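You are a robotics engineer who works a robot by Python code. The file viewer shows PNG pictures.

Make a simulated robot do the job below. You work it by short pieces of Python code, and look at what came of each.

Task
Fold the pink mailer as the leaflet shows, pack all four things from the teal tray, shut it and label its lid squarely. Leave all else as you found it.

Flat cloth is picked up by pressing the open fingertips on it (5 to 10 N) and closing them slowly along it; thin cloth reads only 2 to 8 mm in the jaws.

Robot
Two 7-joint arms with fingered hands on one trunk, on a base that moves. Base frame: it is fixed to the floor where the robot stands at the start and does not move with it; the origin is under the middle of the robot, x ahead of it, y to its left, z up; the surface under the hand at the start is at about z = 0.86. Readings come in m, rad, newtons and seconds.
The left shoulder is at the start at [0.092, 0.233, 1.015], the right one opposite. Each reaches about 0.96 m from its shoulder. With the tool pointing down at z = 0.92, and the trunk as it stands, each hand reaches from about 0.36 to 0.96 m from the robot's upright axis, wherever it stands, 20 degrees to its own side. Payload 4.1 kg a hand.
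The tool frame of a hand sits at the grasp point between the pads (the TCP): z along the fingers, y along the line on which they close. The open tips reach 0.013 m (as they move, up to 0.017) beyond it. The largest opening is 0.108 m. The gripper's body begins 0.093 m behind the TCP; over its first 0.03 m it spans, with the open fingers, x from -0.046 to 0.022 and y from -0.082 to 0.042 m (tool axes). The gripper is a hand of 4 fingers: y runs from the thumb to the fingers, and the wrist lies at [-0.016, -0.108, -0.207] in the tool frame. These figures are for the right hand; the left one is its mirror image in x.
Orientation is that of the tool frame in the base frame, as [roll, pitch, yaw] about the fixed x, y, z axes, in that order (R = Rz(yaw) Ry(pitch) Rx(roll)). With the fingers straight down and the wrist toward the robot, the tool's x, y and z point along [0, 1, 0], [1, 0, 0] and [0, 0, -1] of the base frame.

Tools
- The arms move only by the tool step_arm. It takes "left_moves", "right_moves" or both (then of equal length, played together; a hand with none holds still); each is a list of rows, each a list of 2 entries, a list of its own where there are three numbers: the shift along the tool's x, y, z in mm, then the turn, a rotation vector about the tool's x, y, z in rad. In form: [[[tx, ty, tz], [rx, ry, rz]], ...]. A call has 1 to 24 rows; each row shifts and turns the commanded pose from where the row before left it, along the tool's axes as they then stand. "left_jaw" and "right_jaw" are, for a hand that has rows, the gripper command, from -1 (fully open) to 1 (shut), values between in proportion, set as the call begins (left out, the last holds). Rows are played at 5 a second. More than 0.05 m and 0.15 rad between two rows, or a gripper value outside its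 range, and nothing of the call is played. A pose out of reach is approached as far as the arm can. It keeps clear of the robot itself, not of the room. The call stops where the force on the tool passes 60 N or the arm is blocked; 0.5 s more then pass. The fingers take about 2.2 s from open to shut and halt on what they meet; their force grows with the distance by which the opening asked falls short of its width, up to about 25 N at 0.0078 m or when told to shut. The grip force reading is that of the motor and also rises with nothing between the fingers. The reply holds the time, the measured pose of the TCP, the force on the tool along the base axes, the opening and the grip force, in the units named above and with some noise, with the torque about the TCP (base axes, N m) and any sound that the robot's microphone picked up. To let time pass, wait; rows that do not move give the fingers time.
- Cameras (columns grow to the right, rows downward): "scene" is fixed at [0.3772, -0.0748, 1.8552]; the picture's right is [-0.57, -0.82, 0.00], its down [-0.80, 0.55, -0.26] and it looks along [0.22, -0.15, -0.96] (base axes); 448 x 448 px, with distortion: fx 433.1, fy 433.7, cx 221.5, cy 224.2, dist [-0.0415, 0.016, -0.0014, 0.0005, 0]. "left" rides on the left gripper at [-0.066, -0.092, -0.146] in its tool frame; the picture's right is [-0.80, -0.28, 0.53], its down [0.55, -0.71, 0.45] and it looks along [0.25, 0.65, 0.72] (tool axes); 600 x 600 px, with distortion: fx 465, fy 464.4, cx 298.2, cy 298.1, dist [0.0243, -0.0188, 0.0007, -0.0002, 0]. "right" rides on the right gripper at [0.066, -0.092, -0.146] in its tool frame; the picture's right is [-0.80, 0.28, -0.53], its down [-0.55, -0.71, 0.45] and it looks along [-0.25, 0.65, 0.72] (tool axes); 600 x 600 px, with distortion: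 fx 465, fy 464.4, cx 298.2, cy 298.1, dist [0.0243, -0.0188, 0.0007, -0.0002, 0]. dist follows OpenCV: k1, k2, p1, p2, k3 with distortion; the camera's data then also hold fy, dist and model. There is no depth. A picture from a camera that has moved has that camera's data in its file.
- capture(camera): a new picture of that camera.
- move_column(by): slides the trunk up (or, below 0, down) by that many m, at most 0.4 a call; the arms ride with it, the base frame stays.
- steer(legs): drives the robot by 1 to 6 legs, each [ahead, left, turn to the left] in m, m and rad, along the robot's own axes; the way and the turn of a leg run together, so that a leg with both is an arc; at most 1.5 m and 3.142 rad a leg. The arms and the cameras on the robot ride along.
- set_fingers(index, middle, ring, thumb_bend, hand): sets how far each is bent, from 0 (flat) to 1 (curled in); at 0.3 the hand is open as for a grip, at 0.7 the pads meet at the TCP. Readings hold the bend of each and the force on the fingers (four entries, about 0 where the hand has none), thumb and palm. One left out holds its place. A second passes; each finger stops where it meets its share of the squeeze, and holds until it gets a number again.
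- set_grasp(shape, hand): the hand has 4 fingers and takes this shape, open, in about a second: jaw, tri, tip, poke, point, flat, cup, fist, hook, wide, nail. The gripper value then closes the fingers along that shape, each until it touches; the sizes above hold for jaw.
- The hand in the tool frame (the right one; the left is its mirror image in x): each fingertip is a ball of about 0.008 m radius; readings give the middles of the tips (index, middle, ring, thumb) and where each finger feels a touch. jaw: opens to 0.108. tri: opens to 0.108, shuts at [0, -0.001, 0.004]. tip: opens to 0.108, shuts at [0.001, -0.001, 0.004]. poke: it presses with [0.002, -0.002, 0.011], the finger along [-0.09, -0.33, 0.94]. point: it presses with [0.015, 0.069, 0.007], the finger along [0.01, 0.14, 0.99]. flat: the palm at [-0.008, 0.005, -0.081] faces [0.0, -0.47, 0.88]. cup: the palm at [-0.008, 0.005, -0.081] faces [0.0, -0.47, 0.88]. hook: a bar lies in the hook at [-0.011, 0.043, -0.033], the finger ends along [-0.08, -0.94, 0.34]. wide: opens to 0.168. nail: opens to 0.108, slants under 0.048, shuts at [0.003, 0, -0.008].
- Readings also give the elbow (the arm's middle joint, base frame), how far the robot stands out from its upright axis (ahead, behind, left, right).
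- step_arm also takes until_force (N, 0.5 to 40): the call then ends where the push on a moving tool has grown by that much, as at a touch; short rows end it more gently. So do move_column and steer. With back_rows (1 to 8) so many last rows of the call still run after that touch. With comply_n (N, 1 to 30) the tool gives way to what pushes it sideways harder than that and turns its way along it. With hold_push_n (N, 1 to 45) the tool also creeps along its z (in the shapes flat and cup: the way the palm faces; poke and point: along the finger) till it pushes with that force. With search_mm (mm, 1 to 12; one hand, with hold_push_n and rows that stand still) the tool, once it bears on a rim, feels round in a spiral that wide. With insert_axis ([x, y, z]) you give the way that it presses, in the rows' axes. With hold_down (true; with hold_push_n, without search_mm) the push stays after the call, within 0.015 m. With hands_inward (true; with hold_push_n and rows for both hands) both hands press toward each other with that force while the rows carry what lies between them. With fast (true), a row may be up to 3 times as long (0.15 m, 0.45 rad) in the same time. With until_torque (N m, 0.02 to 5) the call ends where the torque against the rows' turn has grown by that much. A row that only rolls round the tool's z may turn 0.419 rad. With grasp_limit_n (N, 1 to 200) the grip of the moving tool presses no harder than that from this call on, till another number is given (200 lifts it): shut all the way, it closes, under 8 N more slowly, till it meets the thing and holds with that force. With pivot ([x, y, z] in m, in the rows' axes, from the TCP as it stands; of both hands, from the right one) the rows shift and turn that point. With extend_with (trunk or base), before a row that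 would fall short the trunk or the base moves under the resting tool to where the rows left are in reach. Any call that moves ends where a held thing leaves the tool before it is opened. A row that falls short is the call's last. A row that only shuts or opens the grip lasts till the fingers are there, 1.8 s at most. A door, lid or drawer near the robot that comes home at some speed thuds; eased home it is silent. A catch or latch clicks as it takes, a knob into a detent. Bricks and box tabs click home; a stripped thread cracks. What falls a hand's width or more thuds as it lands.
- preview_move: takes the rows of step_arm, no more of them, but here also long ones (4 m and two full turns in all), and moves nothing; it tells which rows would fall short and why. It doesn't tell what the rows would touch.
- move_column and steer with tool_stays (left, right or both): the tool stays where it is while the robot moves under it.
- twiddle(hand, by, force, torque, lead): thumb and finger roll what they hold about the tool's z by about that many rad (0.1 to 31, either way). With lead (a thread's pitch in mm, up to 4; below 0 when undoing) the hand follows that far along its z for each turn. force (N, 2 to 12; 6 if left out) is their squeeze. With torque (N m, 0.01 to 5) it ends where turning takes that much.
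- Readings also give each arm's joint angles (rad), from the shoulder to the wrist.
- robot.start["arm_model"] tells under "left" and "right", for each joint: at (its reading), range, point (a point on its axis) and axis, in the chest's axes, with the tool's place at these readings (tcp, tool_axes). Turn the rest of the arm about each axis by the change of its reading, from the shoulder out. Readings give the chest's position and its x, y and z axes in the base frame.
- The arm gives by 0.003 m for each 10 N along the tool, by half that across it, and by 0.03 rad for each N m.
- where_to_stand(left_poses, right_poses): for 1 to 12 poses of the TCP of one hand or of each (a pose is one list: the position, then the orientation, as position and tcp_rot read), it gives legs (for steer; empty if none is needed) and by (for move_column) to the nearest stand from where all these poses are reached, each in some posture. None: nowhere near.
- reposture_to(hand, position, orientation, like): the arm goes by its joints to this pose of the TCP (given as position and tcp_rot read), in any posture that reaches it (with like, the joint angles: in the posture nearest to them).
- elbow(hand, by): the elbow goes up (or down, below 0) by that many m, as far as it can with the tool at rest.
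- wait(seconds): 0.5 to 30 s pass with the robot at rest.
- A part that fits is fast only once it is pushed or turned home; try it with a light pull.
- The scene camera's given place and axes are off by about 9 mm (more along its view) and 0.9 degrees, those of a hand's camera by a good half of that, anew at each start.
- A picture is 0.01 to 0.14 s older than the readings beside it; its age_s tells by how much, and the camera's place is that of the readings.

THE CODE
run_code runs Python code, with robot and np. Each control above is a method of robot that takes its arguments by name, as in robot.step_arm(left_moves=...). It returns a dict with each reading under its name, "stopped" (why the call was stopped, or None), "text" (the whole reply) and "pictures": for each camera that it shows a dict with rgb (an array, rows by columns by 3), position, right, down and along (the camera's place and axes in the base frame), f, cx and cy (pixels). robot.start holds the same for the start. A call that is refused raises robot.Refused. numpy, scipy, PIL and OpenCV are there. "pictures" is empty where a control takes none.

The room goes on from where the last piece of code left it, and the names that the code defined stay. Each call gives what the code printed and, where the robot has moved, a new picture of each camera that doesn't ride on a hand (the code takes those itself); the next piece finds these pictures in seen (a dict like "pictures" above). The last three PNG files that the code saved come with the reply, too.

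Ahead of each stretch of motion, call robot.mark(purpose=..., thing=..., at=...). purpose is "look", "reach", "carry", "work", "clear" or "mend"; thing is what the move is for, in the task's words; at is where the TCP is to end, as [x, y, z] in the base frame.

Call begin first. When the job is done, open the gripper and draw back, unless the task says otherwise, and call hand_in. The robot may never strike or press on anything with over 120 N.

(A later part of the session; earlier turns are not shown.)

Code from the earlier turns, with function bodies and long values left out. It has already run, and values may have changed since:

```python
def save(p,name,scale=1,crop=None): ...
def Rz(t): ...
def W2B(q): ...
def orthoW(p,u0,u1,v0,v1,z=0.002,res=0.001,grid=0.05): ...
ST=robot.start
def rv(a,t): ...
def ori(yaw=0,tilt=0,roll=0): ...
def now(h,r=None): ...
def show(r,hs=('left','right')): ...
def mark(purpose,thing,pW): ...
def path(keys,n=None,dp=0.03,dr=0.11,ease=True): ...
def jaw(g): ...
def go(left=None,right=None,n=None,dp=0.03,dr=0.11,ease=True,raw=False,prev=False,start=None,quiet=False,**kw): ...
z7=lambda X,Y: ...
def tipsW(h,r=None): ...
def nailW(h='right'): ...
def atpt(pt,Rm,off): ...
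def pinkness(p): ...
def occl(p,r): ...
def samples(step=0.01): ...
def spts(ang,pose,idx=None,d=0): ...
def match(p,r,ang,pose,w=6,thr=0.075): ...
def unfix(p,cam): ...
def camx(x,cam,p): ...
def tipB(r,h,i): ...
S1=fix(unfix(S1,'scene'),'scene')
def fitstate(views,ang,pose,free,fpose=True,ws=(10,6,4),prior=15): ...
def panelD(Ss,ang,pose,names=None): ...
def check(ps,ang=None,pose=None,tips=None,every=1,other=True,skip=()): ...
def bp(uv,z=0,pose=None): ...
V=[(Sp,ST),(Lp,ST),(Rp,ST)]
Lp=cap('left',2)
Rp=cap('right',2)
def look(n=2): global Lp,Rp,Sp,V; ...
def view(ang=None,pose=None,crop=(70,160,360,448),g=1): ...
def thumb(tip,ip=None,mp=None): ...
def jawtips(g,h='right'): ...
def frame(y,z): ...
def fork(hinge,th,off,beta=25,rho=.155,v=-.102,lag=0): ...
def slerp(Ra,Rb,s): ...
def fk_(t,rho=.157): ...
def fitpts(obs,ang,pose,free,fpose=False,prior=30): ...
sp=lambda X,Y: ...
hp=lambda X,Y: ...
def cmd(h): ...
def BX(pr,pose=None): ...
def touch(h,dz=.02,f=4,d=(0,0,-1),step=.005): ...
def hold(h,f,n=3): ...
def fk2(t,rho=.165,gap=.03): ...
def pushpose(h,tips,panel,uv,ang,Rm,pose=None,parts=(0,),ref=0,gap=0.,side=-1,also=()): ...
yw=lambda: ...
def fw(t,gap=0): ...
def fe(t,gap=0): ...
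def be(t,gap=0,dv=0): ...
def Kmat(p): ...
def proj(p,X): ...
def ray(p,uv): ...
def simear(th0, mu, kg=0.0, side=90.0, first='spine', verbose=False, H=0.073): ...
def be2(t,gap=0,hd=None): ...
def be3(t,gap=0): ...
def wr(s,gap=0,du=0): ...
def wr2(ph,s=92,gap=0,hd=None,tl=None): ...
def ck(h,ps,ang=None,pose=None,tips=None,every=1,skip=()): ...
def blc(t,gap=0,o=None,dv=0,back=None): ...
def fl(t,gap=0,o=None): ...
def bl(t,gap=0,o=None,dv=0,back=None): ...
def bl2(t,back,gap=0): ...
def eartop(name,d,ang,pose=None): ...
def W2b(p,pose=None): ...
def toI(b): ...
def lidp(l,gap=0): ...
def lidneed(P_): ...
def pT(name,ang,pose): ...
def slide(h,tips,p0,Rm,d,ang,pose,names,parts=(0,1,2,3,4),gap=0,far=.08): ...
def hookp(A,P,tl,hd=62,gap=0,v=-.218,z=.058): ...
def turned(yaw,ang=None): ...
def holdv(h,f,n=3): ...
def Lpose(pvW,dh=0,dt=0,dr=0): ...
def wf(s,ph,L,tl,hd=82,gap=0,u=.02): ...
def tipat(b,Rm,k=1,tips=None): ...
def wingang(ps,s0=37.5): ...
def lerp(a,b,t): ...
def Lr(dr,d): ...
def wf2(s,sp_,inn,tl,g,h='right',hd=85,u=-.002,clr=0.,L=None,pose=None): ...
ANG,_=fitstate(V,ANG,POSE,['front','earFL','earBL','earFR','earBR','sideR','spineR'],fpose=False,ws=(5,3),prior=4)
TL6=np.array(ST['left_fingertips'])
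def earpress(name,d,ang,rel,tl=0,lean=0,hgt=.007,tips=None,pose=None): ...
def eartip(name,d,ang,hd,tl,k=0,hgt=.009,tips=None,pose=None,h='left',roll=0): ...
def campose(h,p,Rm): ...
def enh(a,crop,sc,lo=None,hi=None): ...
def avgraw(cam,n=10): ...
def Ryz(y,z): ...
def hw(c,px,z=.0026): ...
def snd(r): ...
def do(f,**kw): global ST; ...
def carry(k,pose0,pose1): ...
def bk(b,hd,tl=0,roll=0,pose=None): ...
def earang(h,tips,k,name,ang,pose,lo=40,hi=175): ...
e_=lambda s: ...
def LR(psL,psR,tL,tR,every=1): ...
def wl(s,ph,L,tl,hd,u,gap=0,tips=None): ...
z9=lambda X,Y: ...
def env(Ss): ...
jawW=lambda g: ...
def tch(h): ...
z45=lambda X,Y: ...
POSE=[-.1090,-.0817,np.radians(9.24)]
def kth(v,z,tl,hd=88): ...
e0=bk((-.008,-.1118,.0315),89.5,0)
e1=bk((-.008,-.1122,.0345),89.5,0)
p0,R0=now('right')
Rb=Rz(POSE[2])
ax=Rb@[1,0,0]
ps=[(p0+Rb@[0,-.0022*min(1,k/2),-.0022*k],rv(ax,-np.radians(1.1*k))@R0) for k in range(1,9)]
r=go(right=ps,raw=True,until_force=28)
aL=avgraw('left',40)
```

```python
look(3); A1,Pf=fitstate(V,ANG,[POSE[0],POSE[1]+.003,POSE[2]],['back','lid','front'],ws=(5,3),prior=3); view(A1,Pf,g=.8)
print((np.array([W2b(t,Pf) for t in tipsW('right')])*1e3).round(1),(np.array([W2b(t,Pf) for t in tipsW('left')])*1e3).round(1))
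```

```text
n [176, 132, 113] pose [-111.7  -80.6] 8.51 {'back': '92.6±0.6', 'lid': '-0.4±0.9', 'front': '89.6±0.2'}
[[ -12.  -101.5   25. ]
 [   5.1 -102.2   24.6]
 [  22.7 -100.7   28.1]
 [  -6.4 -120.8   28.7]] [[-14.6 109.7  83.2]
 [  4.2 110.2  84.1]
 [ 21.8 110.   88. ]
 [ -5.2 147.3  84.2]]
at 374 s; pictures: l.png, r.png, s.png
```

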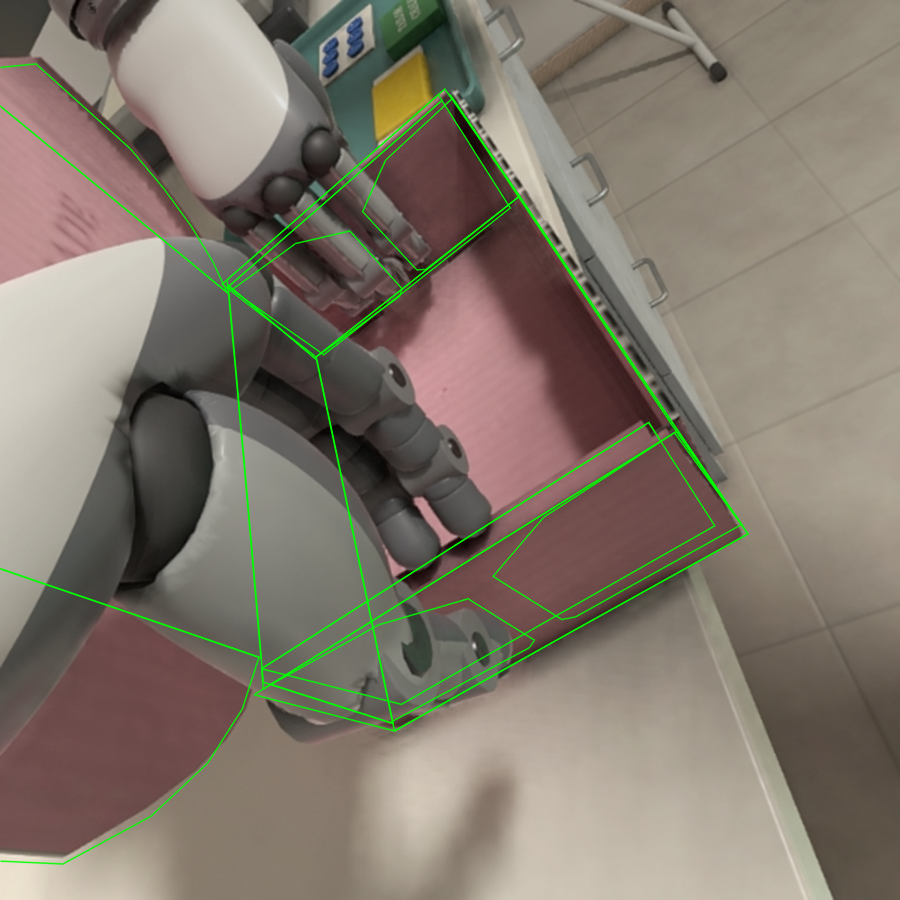

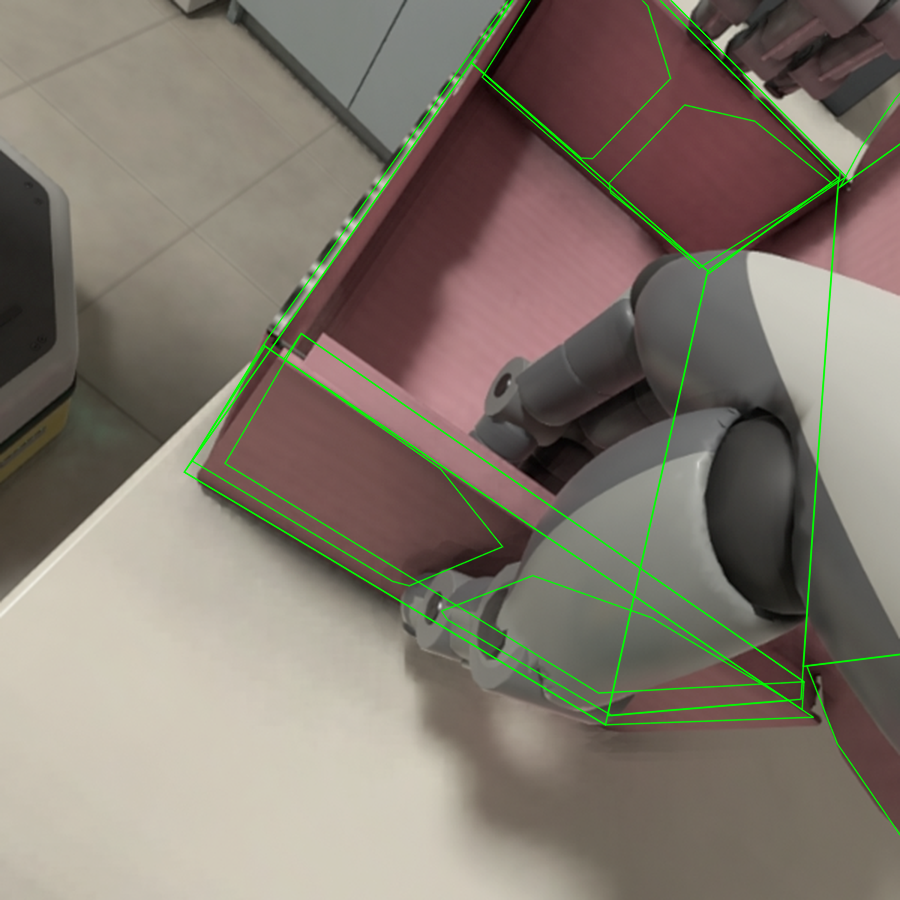

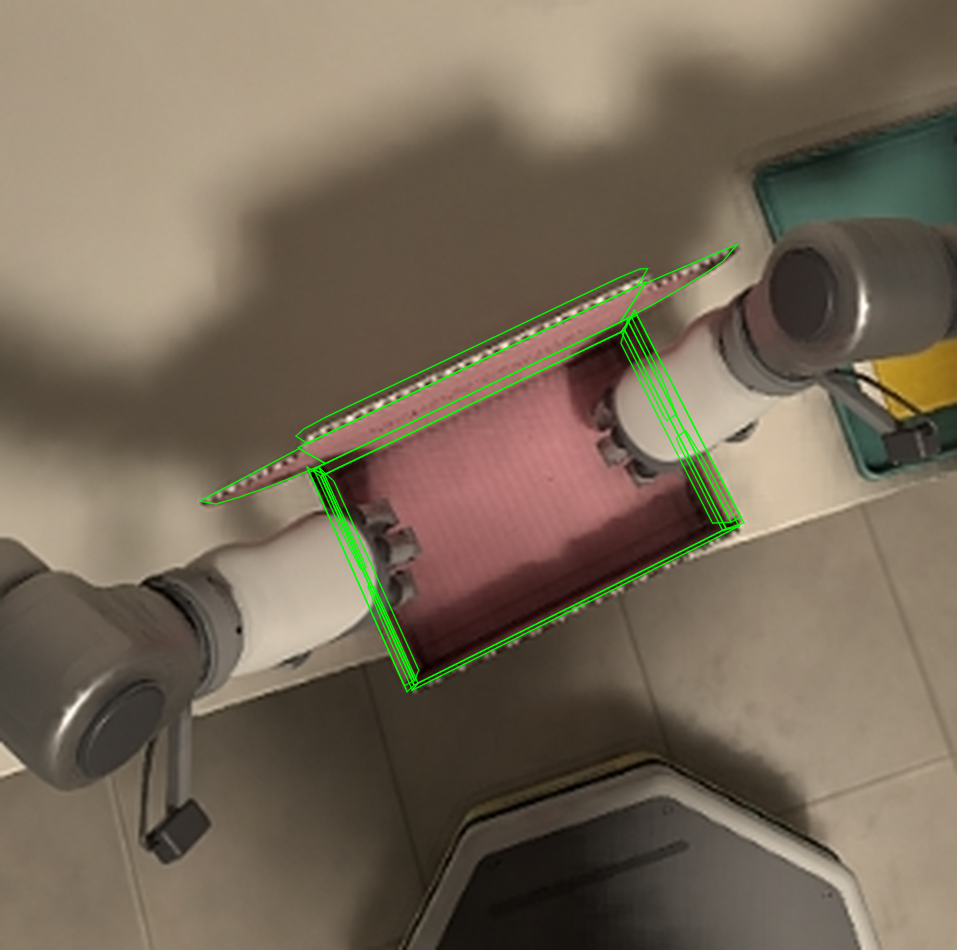

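```python
POSE=[-.1092,-.0802,np.radians(8.9)]; yb=8.9; ANG.update(front=88,back=91.5,lid=1.5)
print((np.array([W2b(t) for t in tipsW('right')])*1e3).round(1))
for hd,tl in ((-2,44),(-2,38),(-12,44),(8,44)):
    k=atpt(bp((-.058,-.1095),.087),ori(yb+hd,tl,0),TL6[0]); print(hd,tl); ck('left',[k],ANG,POSE,TL6)
k=atpt(bp((-.058,-.1095),.087),ori(yb-2,44,0),TL6[0]); hov=(k[0]+[-.002,0,.007],k[1])
p0,R0=now('left'); c0=(p0-[0,0,.008],ori(yb-90,0,0))
ps=path([c0,(p0+[0,0,.016],lerp(c0,k,.03)[1]),(bp((-.035,.075),.122),lerp(c0,k,.4)[1]),(bp((-.082,-.02),.124),lerp(c0,k,.85)[1]),(k[0]+[-.012,.02,.033],k[1]),hov],19); ck('left',ps,ANG,POSE,TL6)
go(left=ps,raw=True,start={'left':c0},prev=True);
```

```text
[[ -15.1 -101.4   25. ]
 [   2.  -102.3   24.6]
 [  19.5 -100.8   28.1]
 [  -9.7 -120.7   28.7]]
-2 44
0 [-180 -191   64] e182 m0.02 table 36 [idx:innerR 4] [idx:spineR 4] LR 21
-2 38
0 [-182 -192   67] e187 m0.02  [idx:innerR 4] [idx:spineR 4] LR 18
-12 44
0 [-178 -186   64] e153 m0.02 table 35 [idx:innerR 4] [idx:spineR 4] LR 15
8 44
0 [-180 -197   64] e203 m0.02 table 36 [idx:innerR 4] [idx:spineR 4] LR 24
0 [-137   45   98] e0 m0.46 cloth 22 LR 127
1 [-137   45  106] e0 m0.38 cloth 26 LR 129
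2 [-138   42  110] e0 m0.23 cloth 35 LR 128
3 [-140   35  114] e3 m0.02  LR 124
4 [-143   25  118] e6 m0.02  LR 116
5 [-148   13  120] e1 m0.02  LR 106
6 [-152   -1  121] e0 m0.02  LR 96
7 [-156  -15  122] e0 m0.04  LR 87
8 [-161  -28  123] e0 m0.07  LR 79
9 [-167  -42  123] e30 m0.02  LR 71
10 [-173  -58  124] e68 m0.02  LR 62
11 [-178  -74  124] e52 m0.02  LR 53
12 [-183  -91  124] e93 m0.02  LR 45
13 [-187 -109  124] e138 m0.02  LR 38
14 [-189 -129  120] e151 m0.02  LR 31
15 [-191 -152  109] e150 m0.02  LR 26
16 [-192 -171   97] e137 m0.02  LR 27
17 [-188 -183   84] e91 m0.02  LR 25
18 [-182 -191   71] e29 m0.02  [idx:innerR 11] [idx:spineR 11] LR 22
19 rows every row is in reach
left fingertips at the last pose, as now bent (base frame): [[0.341, -0.224, 0.945], [0.345, -0.206, 0.945], [0.345, -0.188, 0.948], [0.316, -0.21, 0.919]]
at 374 s; pictures: scene
```

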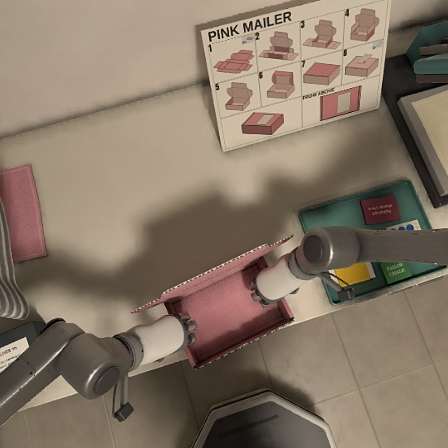

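```python
k=atpt(bp((-.058,-.1095),.087),ori(yb-5,44,0),TL6[0]); hov=(k[0]+[-.002,0,.007],k[1])
ps=path([c0,(p0+[0,0,.016],lerp(c0,k,.03)[1]),(bp((-.035,.075),.122),lerp(c0,k,.4)[1]),(bp((-.082,-.02),.124),lerp(c0,k,.85)[1]),(k[0]+[-.012,.02,.033],k[1]),hov],19)
mark('mend','pink mailer (top of the right wall)',k[0])
r=go(left=ps,raw=True,start={'left':c0},left_jaw=jawW(.06)); show(r,('right',)); print((np.array([W2b(t) for t in tipsW('left')])*1e3).round(1),(np.array([W2b(t) for t in tipsW('right')])*1e3).round(1))
look(2); view(g=.8)
```

```text
t 380.8 stopped: None
left W [-177.2 -191.7   73.3] y [0.706 0.065 0.705] z [ 0.704  0.048 -0.709] F [-0.6  0.2 -0.1] gap 0.0597 ff [0.0, 0.0, 0.0, 0.0, 0.1, 0.0] q [ 0.59 -0.01 -1.52  1.67 -0.89 -1.83  1.54]
  > left joints allow a turn about the tool's z of: [3.665, -0.349]
  > stops so far: 1, the hardest at 65 N
t 380.8 stopped: None
right W [ -99.8 -194.7   30.4] y [-0.151  0.979 -0.135] z [ 0.024 -0.133 -0.991] F [0.5 1.1 6. ] gap 0.015 ff [11.5, 6.2, 2.2, 0.0, 19.1, 0.1] q [ 1.68  0.86 -2.37  1.69 -0.23  0.42  1.35]
  > left joints allow a turn about the tool's z of: [3.665, -0.349]
  > stops so far: 1, the hardest at 65 N
[[ -56.4 -110.3   96.9]
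 [ -53.4  -90.6   98. ]
 [ -54.7  -73.9   99.8]
 [-109.1  -94.    44.5]] [[ -15.9 -100.1   26.4]
 [   1.2  -99.6   25.9]
 [  18.8  -99.5   29.4]
 [ -11.  -118.2   30.1]]
at 381 s; pictures: scene, l.png, r.png, s.png
```

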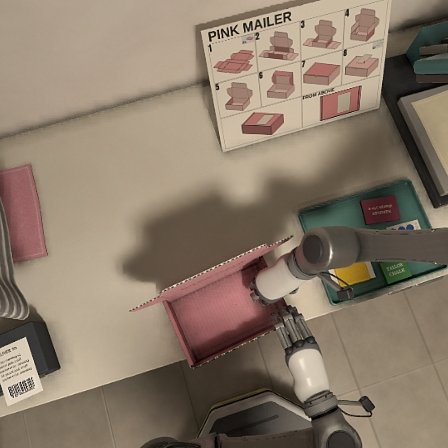

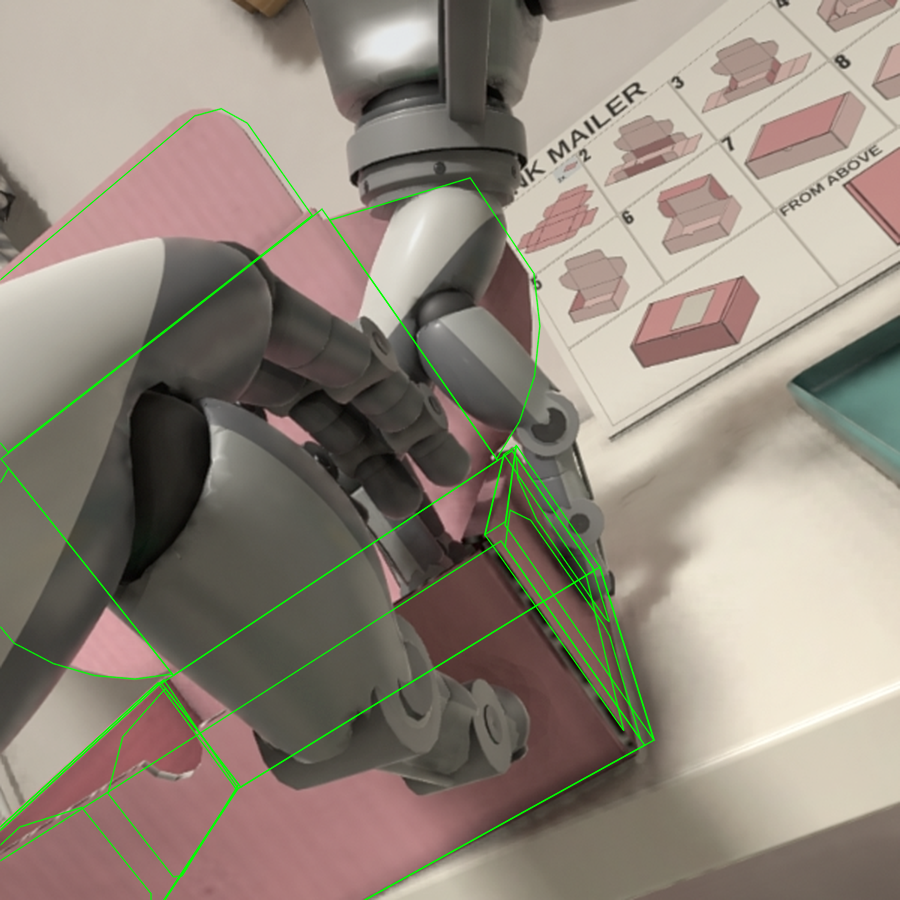

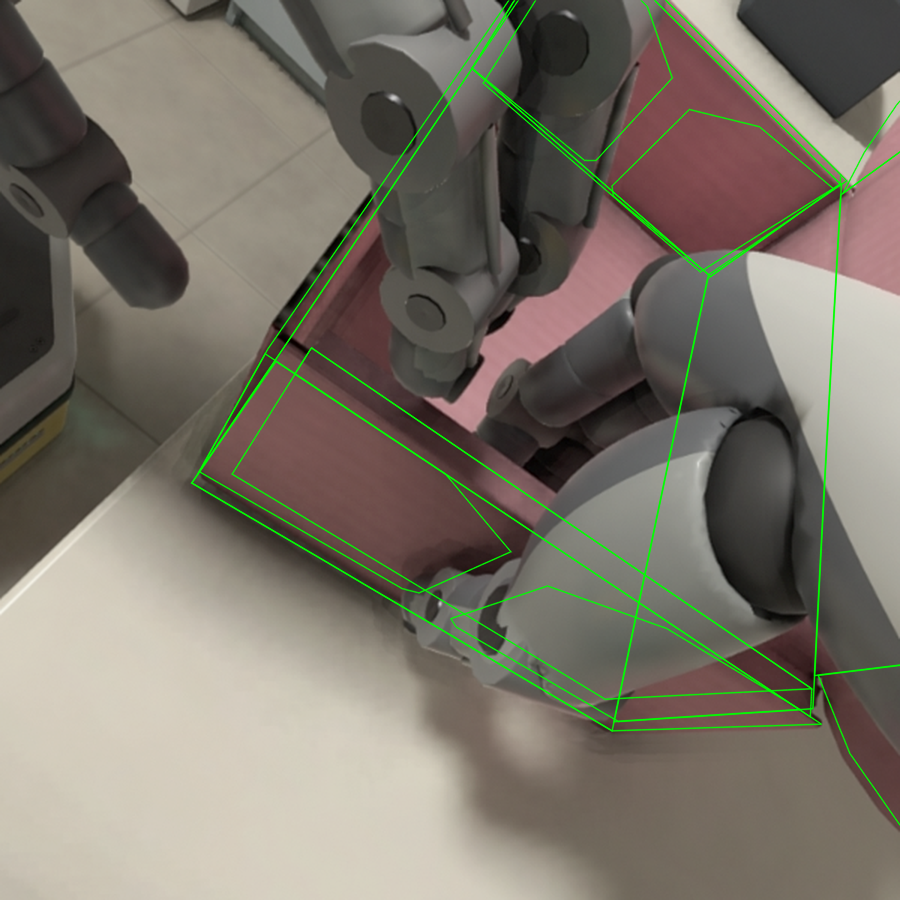

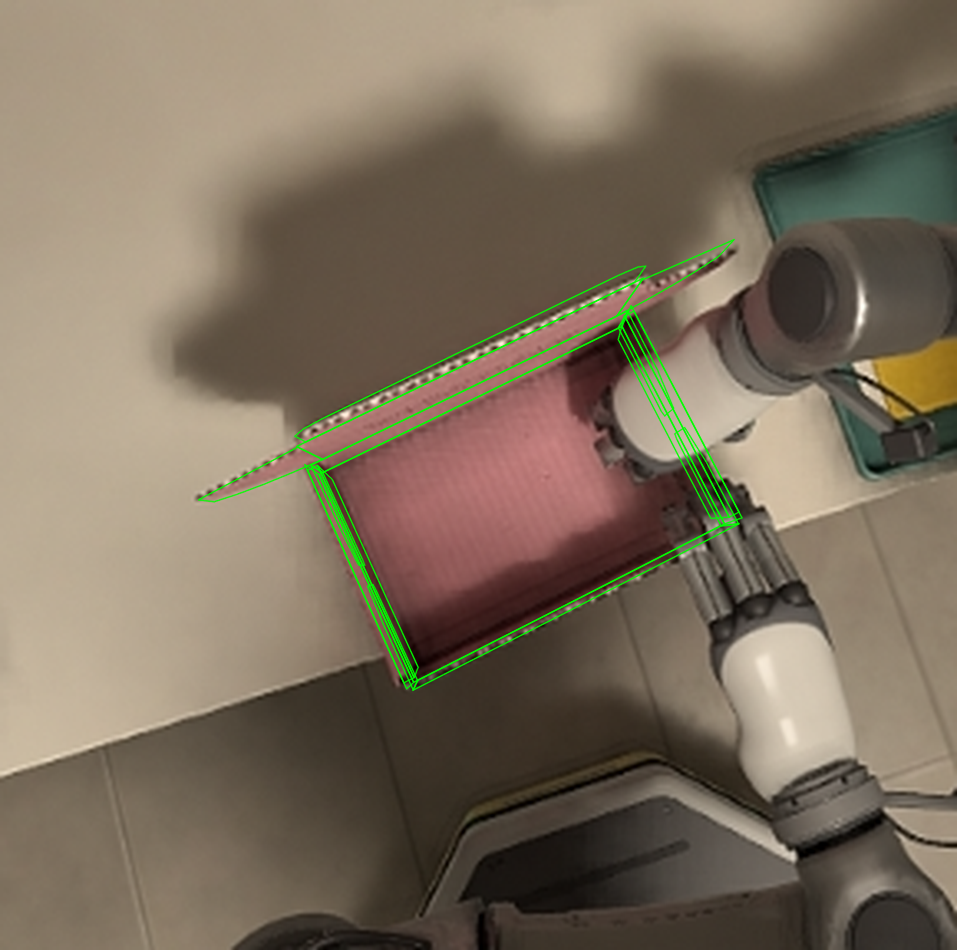

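```python
aL=avgraw('left',24); save(enh(aL,(250,260,400,410),6,lo=5,hi=150),'l.png'); aR=avgraw('right',16); save(enh(aR,(170,180,370,340),4.8,lo=5,hi=170),'r.png')
for v in (-.104,-.108,-.112,-.116): print(v,((proj(Lp,W2B([bp((-.072,v),.0765),bp((-.05,v),.0765),bp((.07,v),.0765)]))-[250,260])*6).round().tolist(),((proj(Rp,W2B([bp((-.072,v),.0765),bp((-.02,v),.0765)]))-[170,180])*4.8).round().tolist())
t0=tipsW('left')[0]; print(((proj(Lp,W2B(t0))-[250,260])*6).round(),((proj(Rp,W2B(t0))-[170,180])*4.8).round())
```

```text
-0.104 [[354.0, 604.0], [380.0, 525.0], [464.0, 274.0]] [[231.0, 167.0], [889.0, 626.0]]
-0.108 [[401.0, 573.0], [423.0, 498.0], [491.0, 256.0]] [[202.0, 212.0], [873.0, 673.0]]
-0.112 [[448.0, 543.0], [465.0, 470.0], [519.0, 238.0]] [[172.0, 258.0], [856.0, 722.0]]
-0.116 [[496.0, 513.0], [508.0, 442.0], [547.0, 219.0]] [[141.0, 307.0], [838.0, 773.0]]
[[288. 280.]] [[566. 231.]]
at 381 s; pictures: l.png, r.png
```

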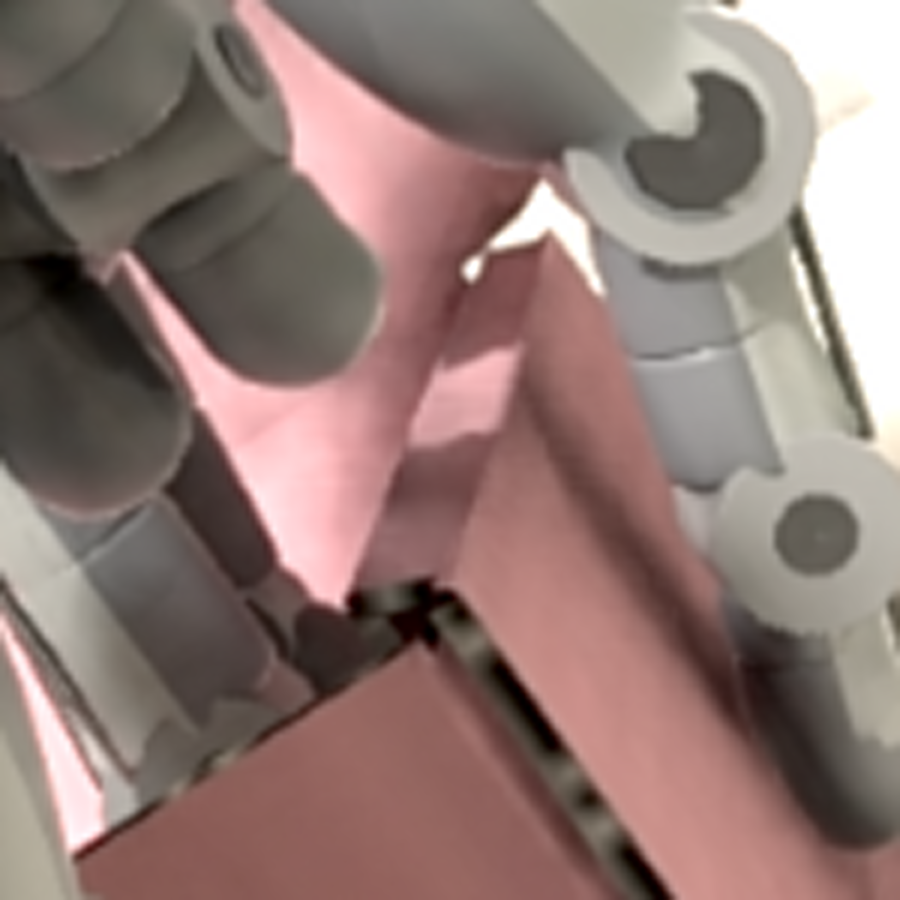

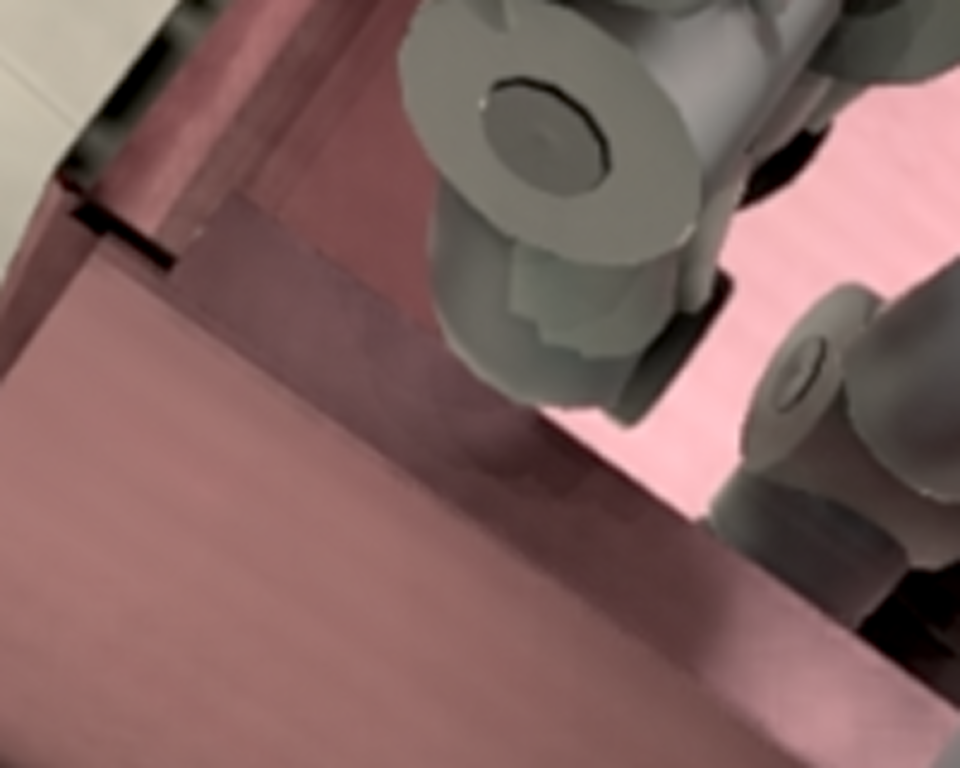

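```python
p0,R0=now('left'); Rb=Rz(POSE[2]); ax=[float(a) for a in R0.T@[0,0,-1.]]
mark('mend','pink mailer (press the top of the right wall down)',p0+[0,.004,-.012])
r=go(left=[(p0+Rb@[.001,.003,-.004],R0),(p0+Rb@[.001,.0042,-.009],R0)],raw=True,quiet=True)
r=do(robot.step_arm,left_moves=[[[0,0,0],[0,0,0]]]*5,hold_push_n=26,hold_down=True,insert_axis=ax); show(r); print(tch('left'),(np.array([W2b(t) for t in tipsW('left')])*1e3).round(1))
aL=avgraw('left',12); save(enh(aL,(250,260,400,410),6,lo=5,hi=150),'l.png'); aR=avgraw('right',12); save(enh(aR,(170,180,370,340),4.8,lo=5,hi=170),'r.png')
```

```text
t 383.1 stopped: None
left W [-181.8 -186.1   50.6] y [0.687 0.074 0.723] z [ 0.722  0.043 -0.69 ] F [-3.4  2.3 15.6] gap 0.0641 ff [15.8, 0.0, 0.1, 0.1, 0.0, 0.1] q [ 0.51  0.   -1.51  1.62 -0.97 -1.76  1.58]
right W [ -99.9 -195.2   30.1] y [-0.154  0.978 -0.137] z [ 0.024 -0.135 -0.991] F [0.8 1.2 4.7] gap 0.0146 ff [11.0, 6.0, 2.6, 0.1, 18.9, 0.1] q [ 1.67  0.85 -2.37  1.68 -0.23  0.42  1.34]
  > left joints allow a turn about the tool's z of: [3.665, -0.175]
  > stops so far: 1, the hardest at 65 N
[array([ -50., -108.,   77.]), None, None, None] [[ -53.8 -103.1   80. ]
 [ -57.6  -84.    75.9]
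 [ -59.1  -67.2   77.5]
 [-112.   -88.2   21.1]]
at 383 s; pictures: scene, l.png, r.png
```

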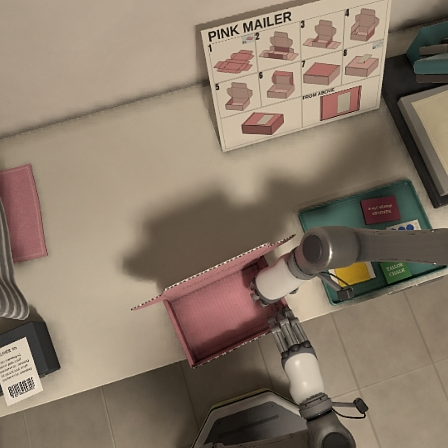

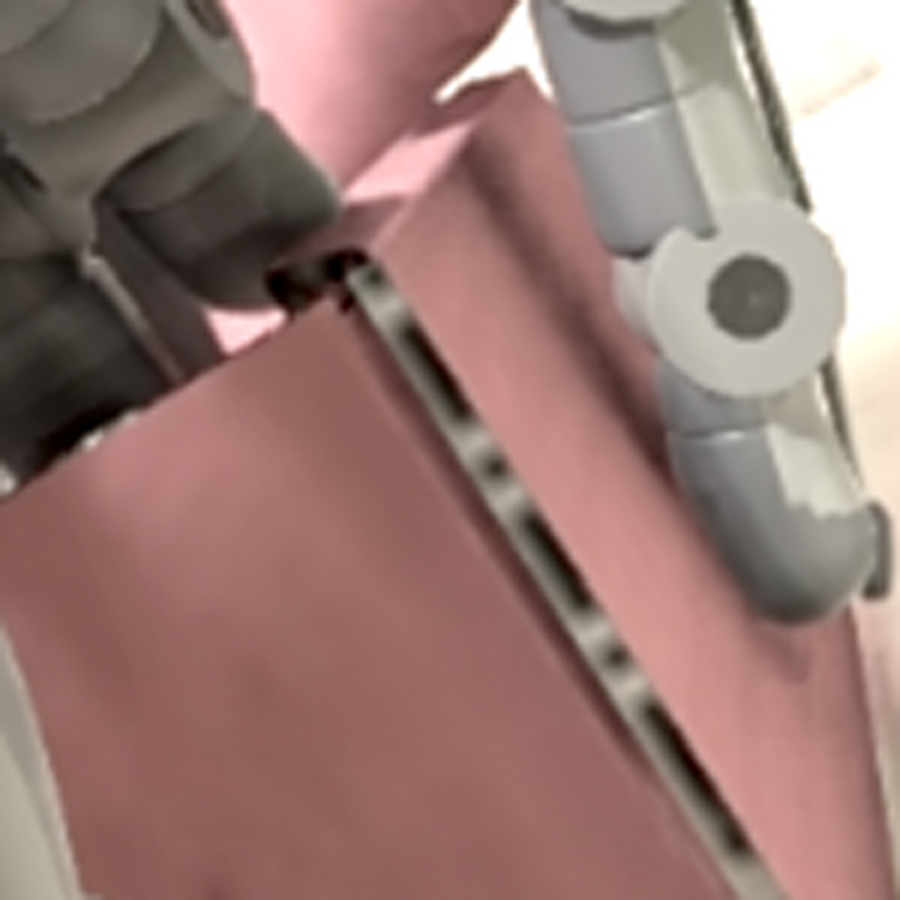

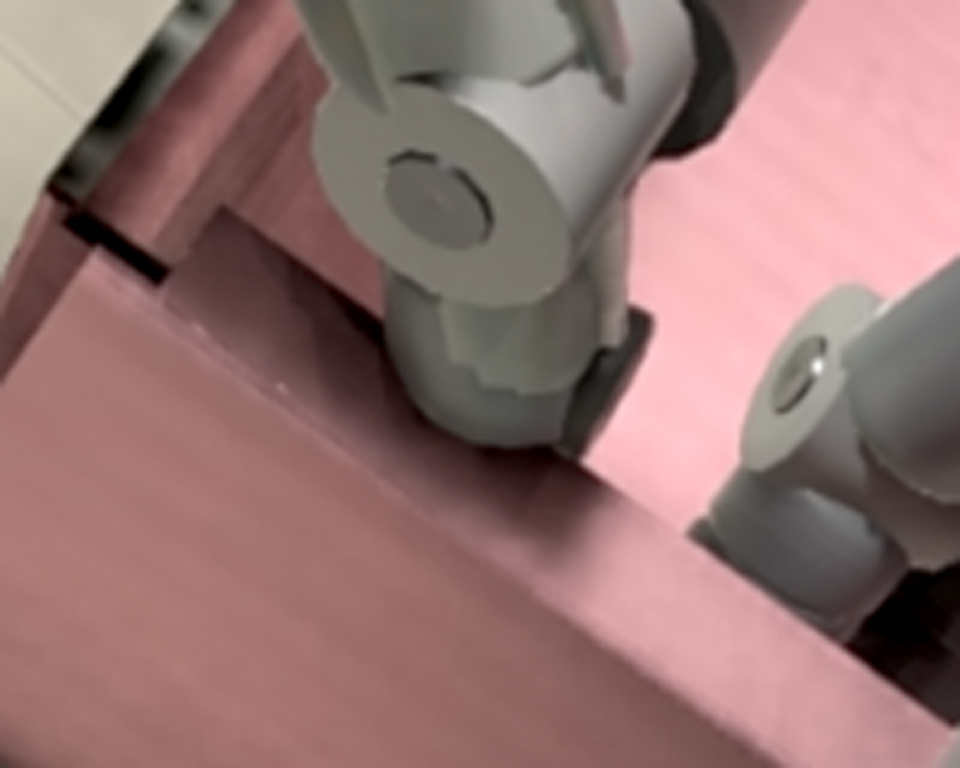

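```python
p0,R0=now('left'); Rb=Rz(POSE[2])
r=go(left=[(p0+Rb@[0,0,.012],R0),(p0+Rb@[0,-.002,.023],R0),(p0+Rb@[0,-.0055,.025],R0)],raw=True); tl_=W2b(tipsW('left')[0]); print(tl_*1e3,tch('left'))
aR=avgraw('right',12); save(enh(aR,(170,180,370,340),4.8,lo=5,hi=170),'r.png')
```

```text
t 384.2 stopped: None
left W [-177.7 -191.2   69.1] y [0.702 0.059 0.709] z [ 0.708  0.051 -0.705] F [ 0.2 -0.4 -0.1] gap 0.0548 ff [0.1, 0.0, 0.0, 0.0, 0.0, 0.0] q [ 0.52 -0.02 -1.48  1.66 -0.95 -1.77  1.51]
  > left joints allow a turn about the tool's z of: [3.84, -0.175]
  > stops so far: 1, the hardest at 65 N
[ -64.5358 -110.0867   84.5684] []
at 384 s; pictures: scene, r.png
```

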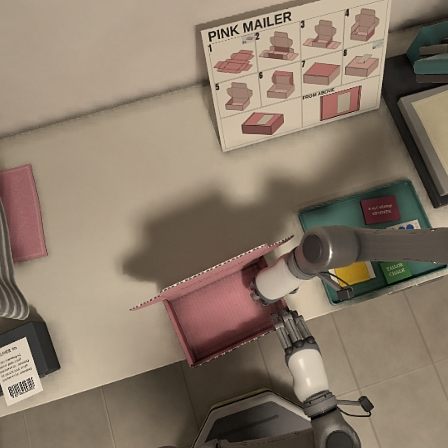

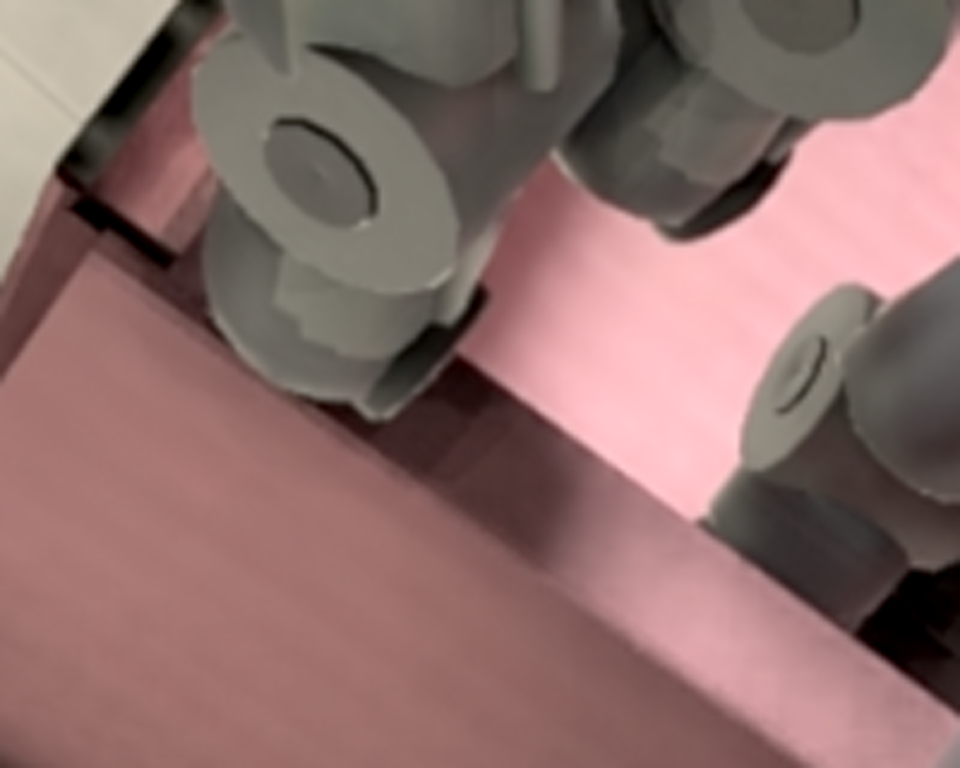

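```python
print(ST['left_fingertips'],ST['left_bend'])
pr,Rr_=now('right'); kR=(pr,rv(Rz(POSE[2])@[1,0,0],np.radians(10))@Rr_); print(kR[1][:,2],Rz(-POSE[2])@kR[1][:,2])
for tl in (36,31,26,20):
  for hd in (-5,5):
    k=atpt(bp((-.058,-.1058),.087),ori(yb+hd,tl,0),TL6[0]); print(tl,hd,LR([k,k],[(pr,Rr_),kR],TL6,np.array(ST['right_fingertips'])),end=' '); ck('left',[k],ANG,POSE,TL6)
```

```text
[[-0.0095, 0.0258, 0.0041], [0.011, 0.039, 0.0038], [0.0276, 0.0386, 0.0005], [0.0041, -0.038, 0.0028]] [0.57, 0.48, 0.48, 0.48]
[-0.0078  0.0362 -0.9993] [-0.0021  0.0369 -0.9993]
36 -5 [16, 14] 0 [-183 -186   68] e0 m0.25  [idx:innerR 5] [idx:spineR 5] LR 16
36 5 [19, 18] 0 [-184 -192   68] e0 m0.15  [idx:innerR 5] [idx:spineR 5] LR 19
31 -5 [14, 12] 0 [-185 -186   71] e0 m0.23  [idx:innerR 5] [idx:spineR 5] LR 14
31 5 [17, 16] 0 [-185 -193   71] e0 m0.13  [idx:innerR 5] [idx:spineR 5] LR 17
26 -5 [12, 10] 0 [-186 -187   74] e0 m0.20  [idx:innerR 5] [idx:spineR 5] LR 12
26 5 [15, 14] 0 [-187 -193   74] e0 m0.11  [idx:innerR 5] [idx:spineR 5] LR 15
20 -5 [10, 8] 0 [-187 -187   78] e0 m0.16  [idx:innerR 5] [idx:spineR 5] LR 10
20 5 [13, 11] 0 [-188 -193   78] e0 m0.08  [idx:innerR 5] [idx:spineR 5] LR 13
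at 384 s; pictures: none, as the robot has not moved
```

```python
k=atpt(bp((-.058,-.1062),.090),ori(yb-2,26,0),TL6[0]); p0,R0=now('left')
ps=path([(p0,R0),(lerp((p0,R0),k,.5)[0]+[0,0,.004],lerp((p0,R0),k,.5)[1]),k],5)
r=go(left=ps,raw=True,left_jaw=jawW(.06)); tl_=W2b(tipsW('left')[0]); print(tl_*1e3,tch('left'),r['left_bend'])
aR=avgraw('right',8); save(enh(aR,(170,180,370,340),4.8,lo=5,hi=170),'s.png')
if abs(tl_[1]+.1062)<.003 and abs(tl_[0]+.058)<.006 and r['stopped'] is None:
    ax=[float(a) for a in now('left')[1].T@[0,0,-1.]]
    r=do(robot.step_arm,left_moves=[[[0,0,0],[0,0,0]]]*6,hold_push_n=26,hold_down=True,insert_axis=ax); show(r); print(tch('left'),(np.array([W2b(t) for t in tipsW('left')])*1e3).round(1),r['left_bend'])
aL=avgraw('left',12); save(enh(aL,(250,260,400,410),6,lo=5,hi=150),'l.png'); aR=avgraw('right',12); save(enh(aR,(170,180,370,340),4.8,lo=5,hi=170),'r.png')
```

```text
t 385.8 stopped: None
left W [-185.1 -189.2   78. ] y [0.892 0.109 0.439] z [ 0.436  0.051 -0.898] F [-0.6  0.6 -0.5] gap 0.0588 ff [0.0, 0.0, 0.0, 0.0, 0.1, 0.1] q [ 0.65 -0.04 -1.42  1.82 -0.53 -1.99  1.48]
  > left joints allow a turn about the tool's z of: [5.061, -0.175]
  > stops so far: 1, the hardest at 65 N
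[ -56.2871 -106.8714   89.9034] [] [0.48, 0.48, 0.48, 0.48]
  !! SOUND: heard: click, click
t 387.4 stopped: None
left W [-188.3 -191.7   65.4] y [0.875 0.11  0.472] z [ 0.47   0.043 -0.881] F [-5.9  0.1 21.9] gap 0.0621 ff [21.5, 0.1, 0.0, 0.0, 0.1, 0.0] q [ 0.63 -0.04 -1.45  1.78 -0.57 -1.95  1.52]
right W [ -99.  -195.1   29.1] y [-0.153  0.978 -0.138] z [ 0.023 -0.136 -0.99 ] F [2.2 2.3 3. ] gap 0.0141 ff [10.8, 5.5, 3.5, 0.0, 18.3, 0.1] q [ 1.67  0.85 -2.37  1.68 -0.23  0.42  1.34]
  > left joints allow a turn about the tool's z of: [4.712, -0.175]
  > heard: click, click
  > stops so far: 1, the hardest at 65 N
[array([ -52., -107.,   77.]), None, None, None] [[ -57.4 -107.5   81.4]
 [ -58.8  -88.    80.3]
 [ -60.1  -71.3   82.8]
 [-127.4  -92.8   44.9]] [0.45, 0.48, 0.48, 0.47]
at 387 s; pictures: scene, s.png, l.png, r.png
```

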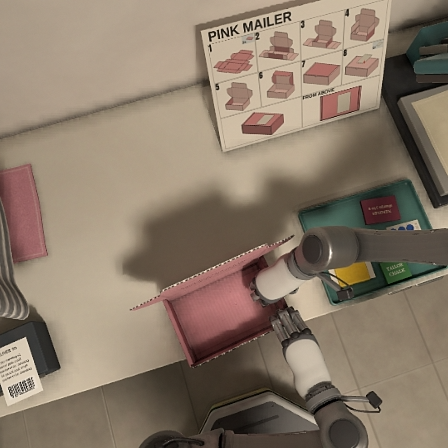

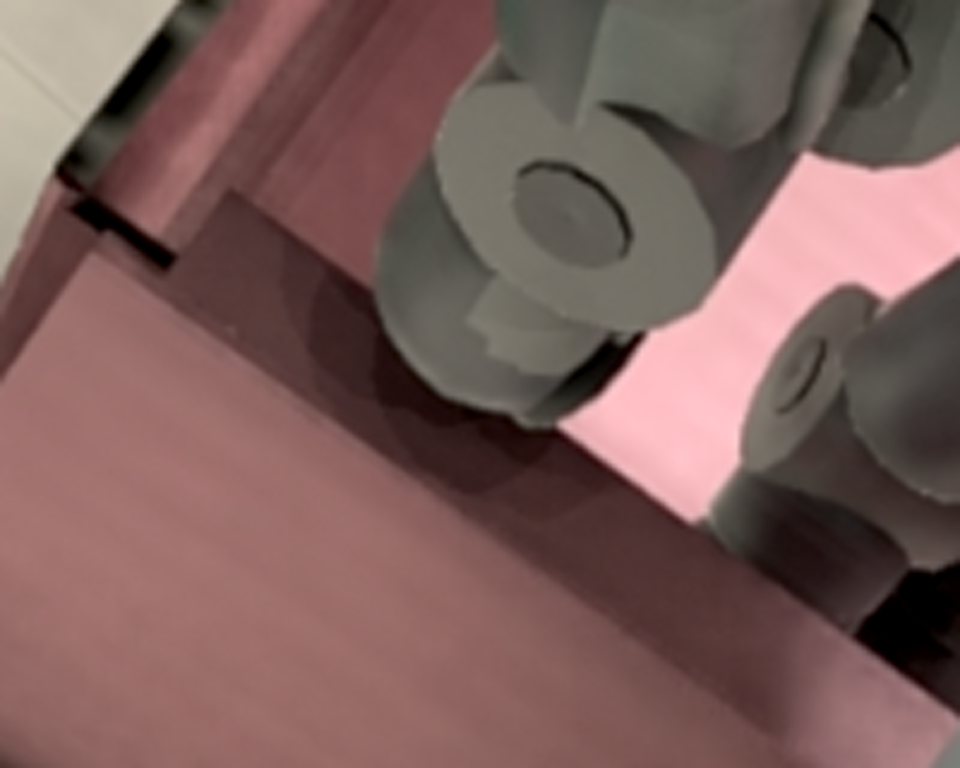

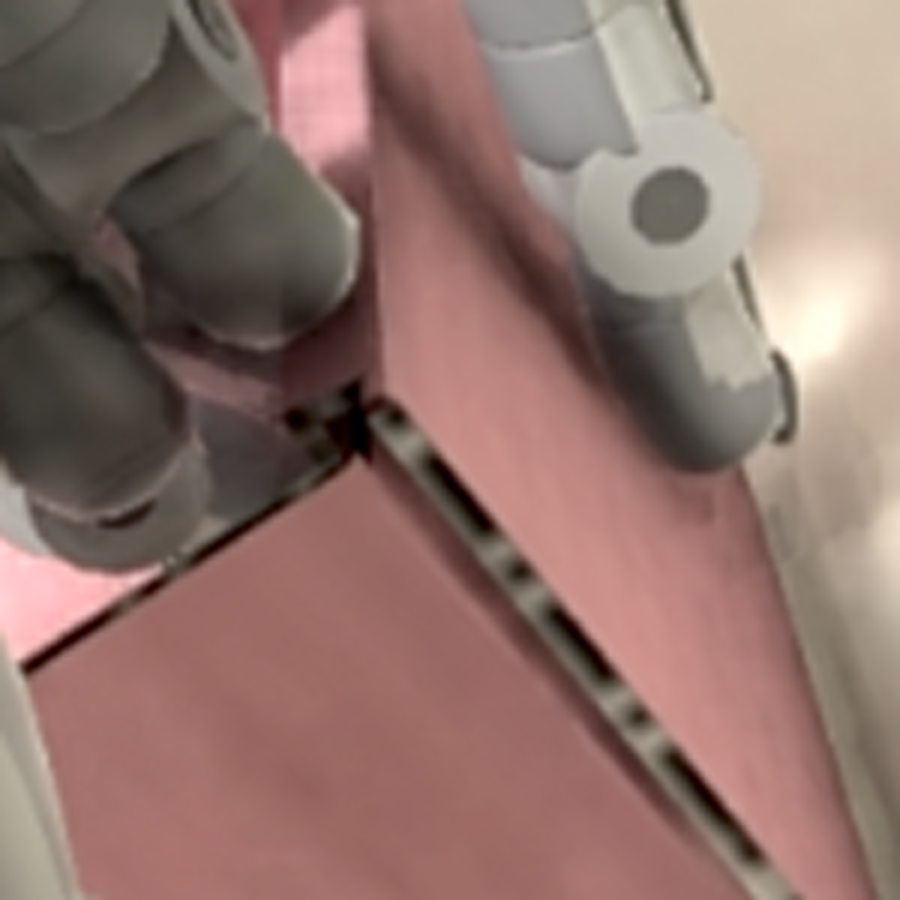

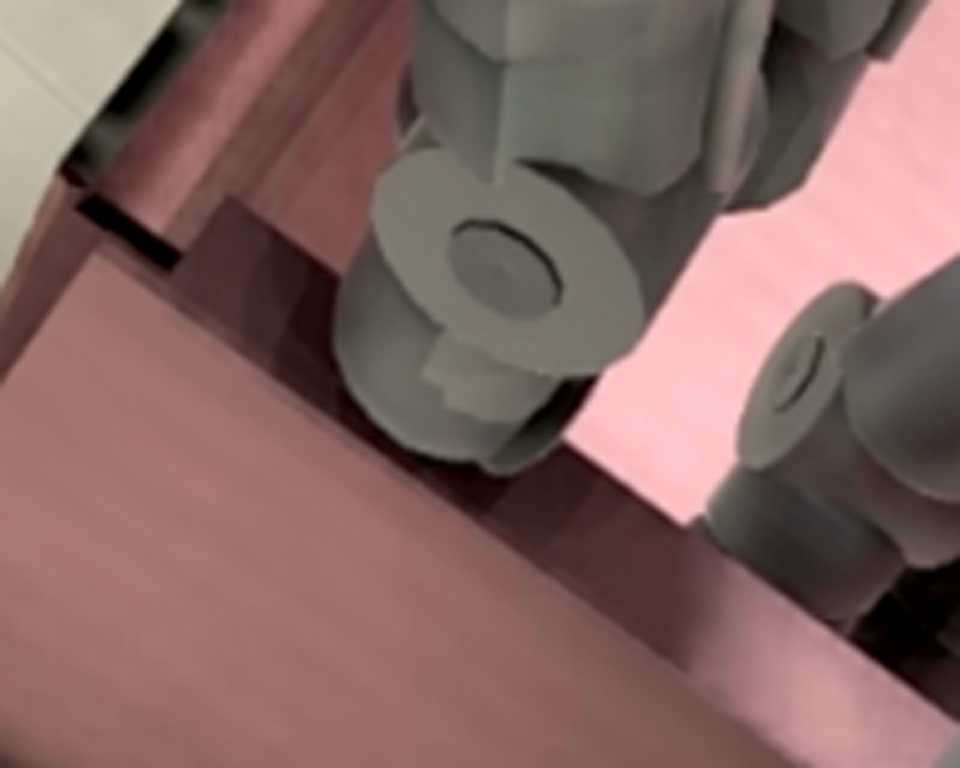

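```python
save(S1,'s.png',6,(290,165,448,315))
im=orthoW(S1,-.19,.10,-.64,-.28,z=.008,res=.0004); 
try: save(im,'l.png')
except Exception as e: print(type(im),e); im.save('l.png')
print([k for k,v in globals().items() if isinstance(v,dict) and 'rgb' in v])
```

```text
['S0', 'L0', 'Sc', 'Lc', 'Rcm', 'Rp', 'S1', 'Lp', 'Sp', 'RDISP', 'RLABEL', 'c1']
at 387 s; pictures: s.png, l.png
```

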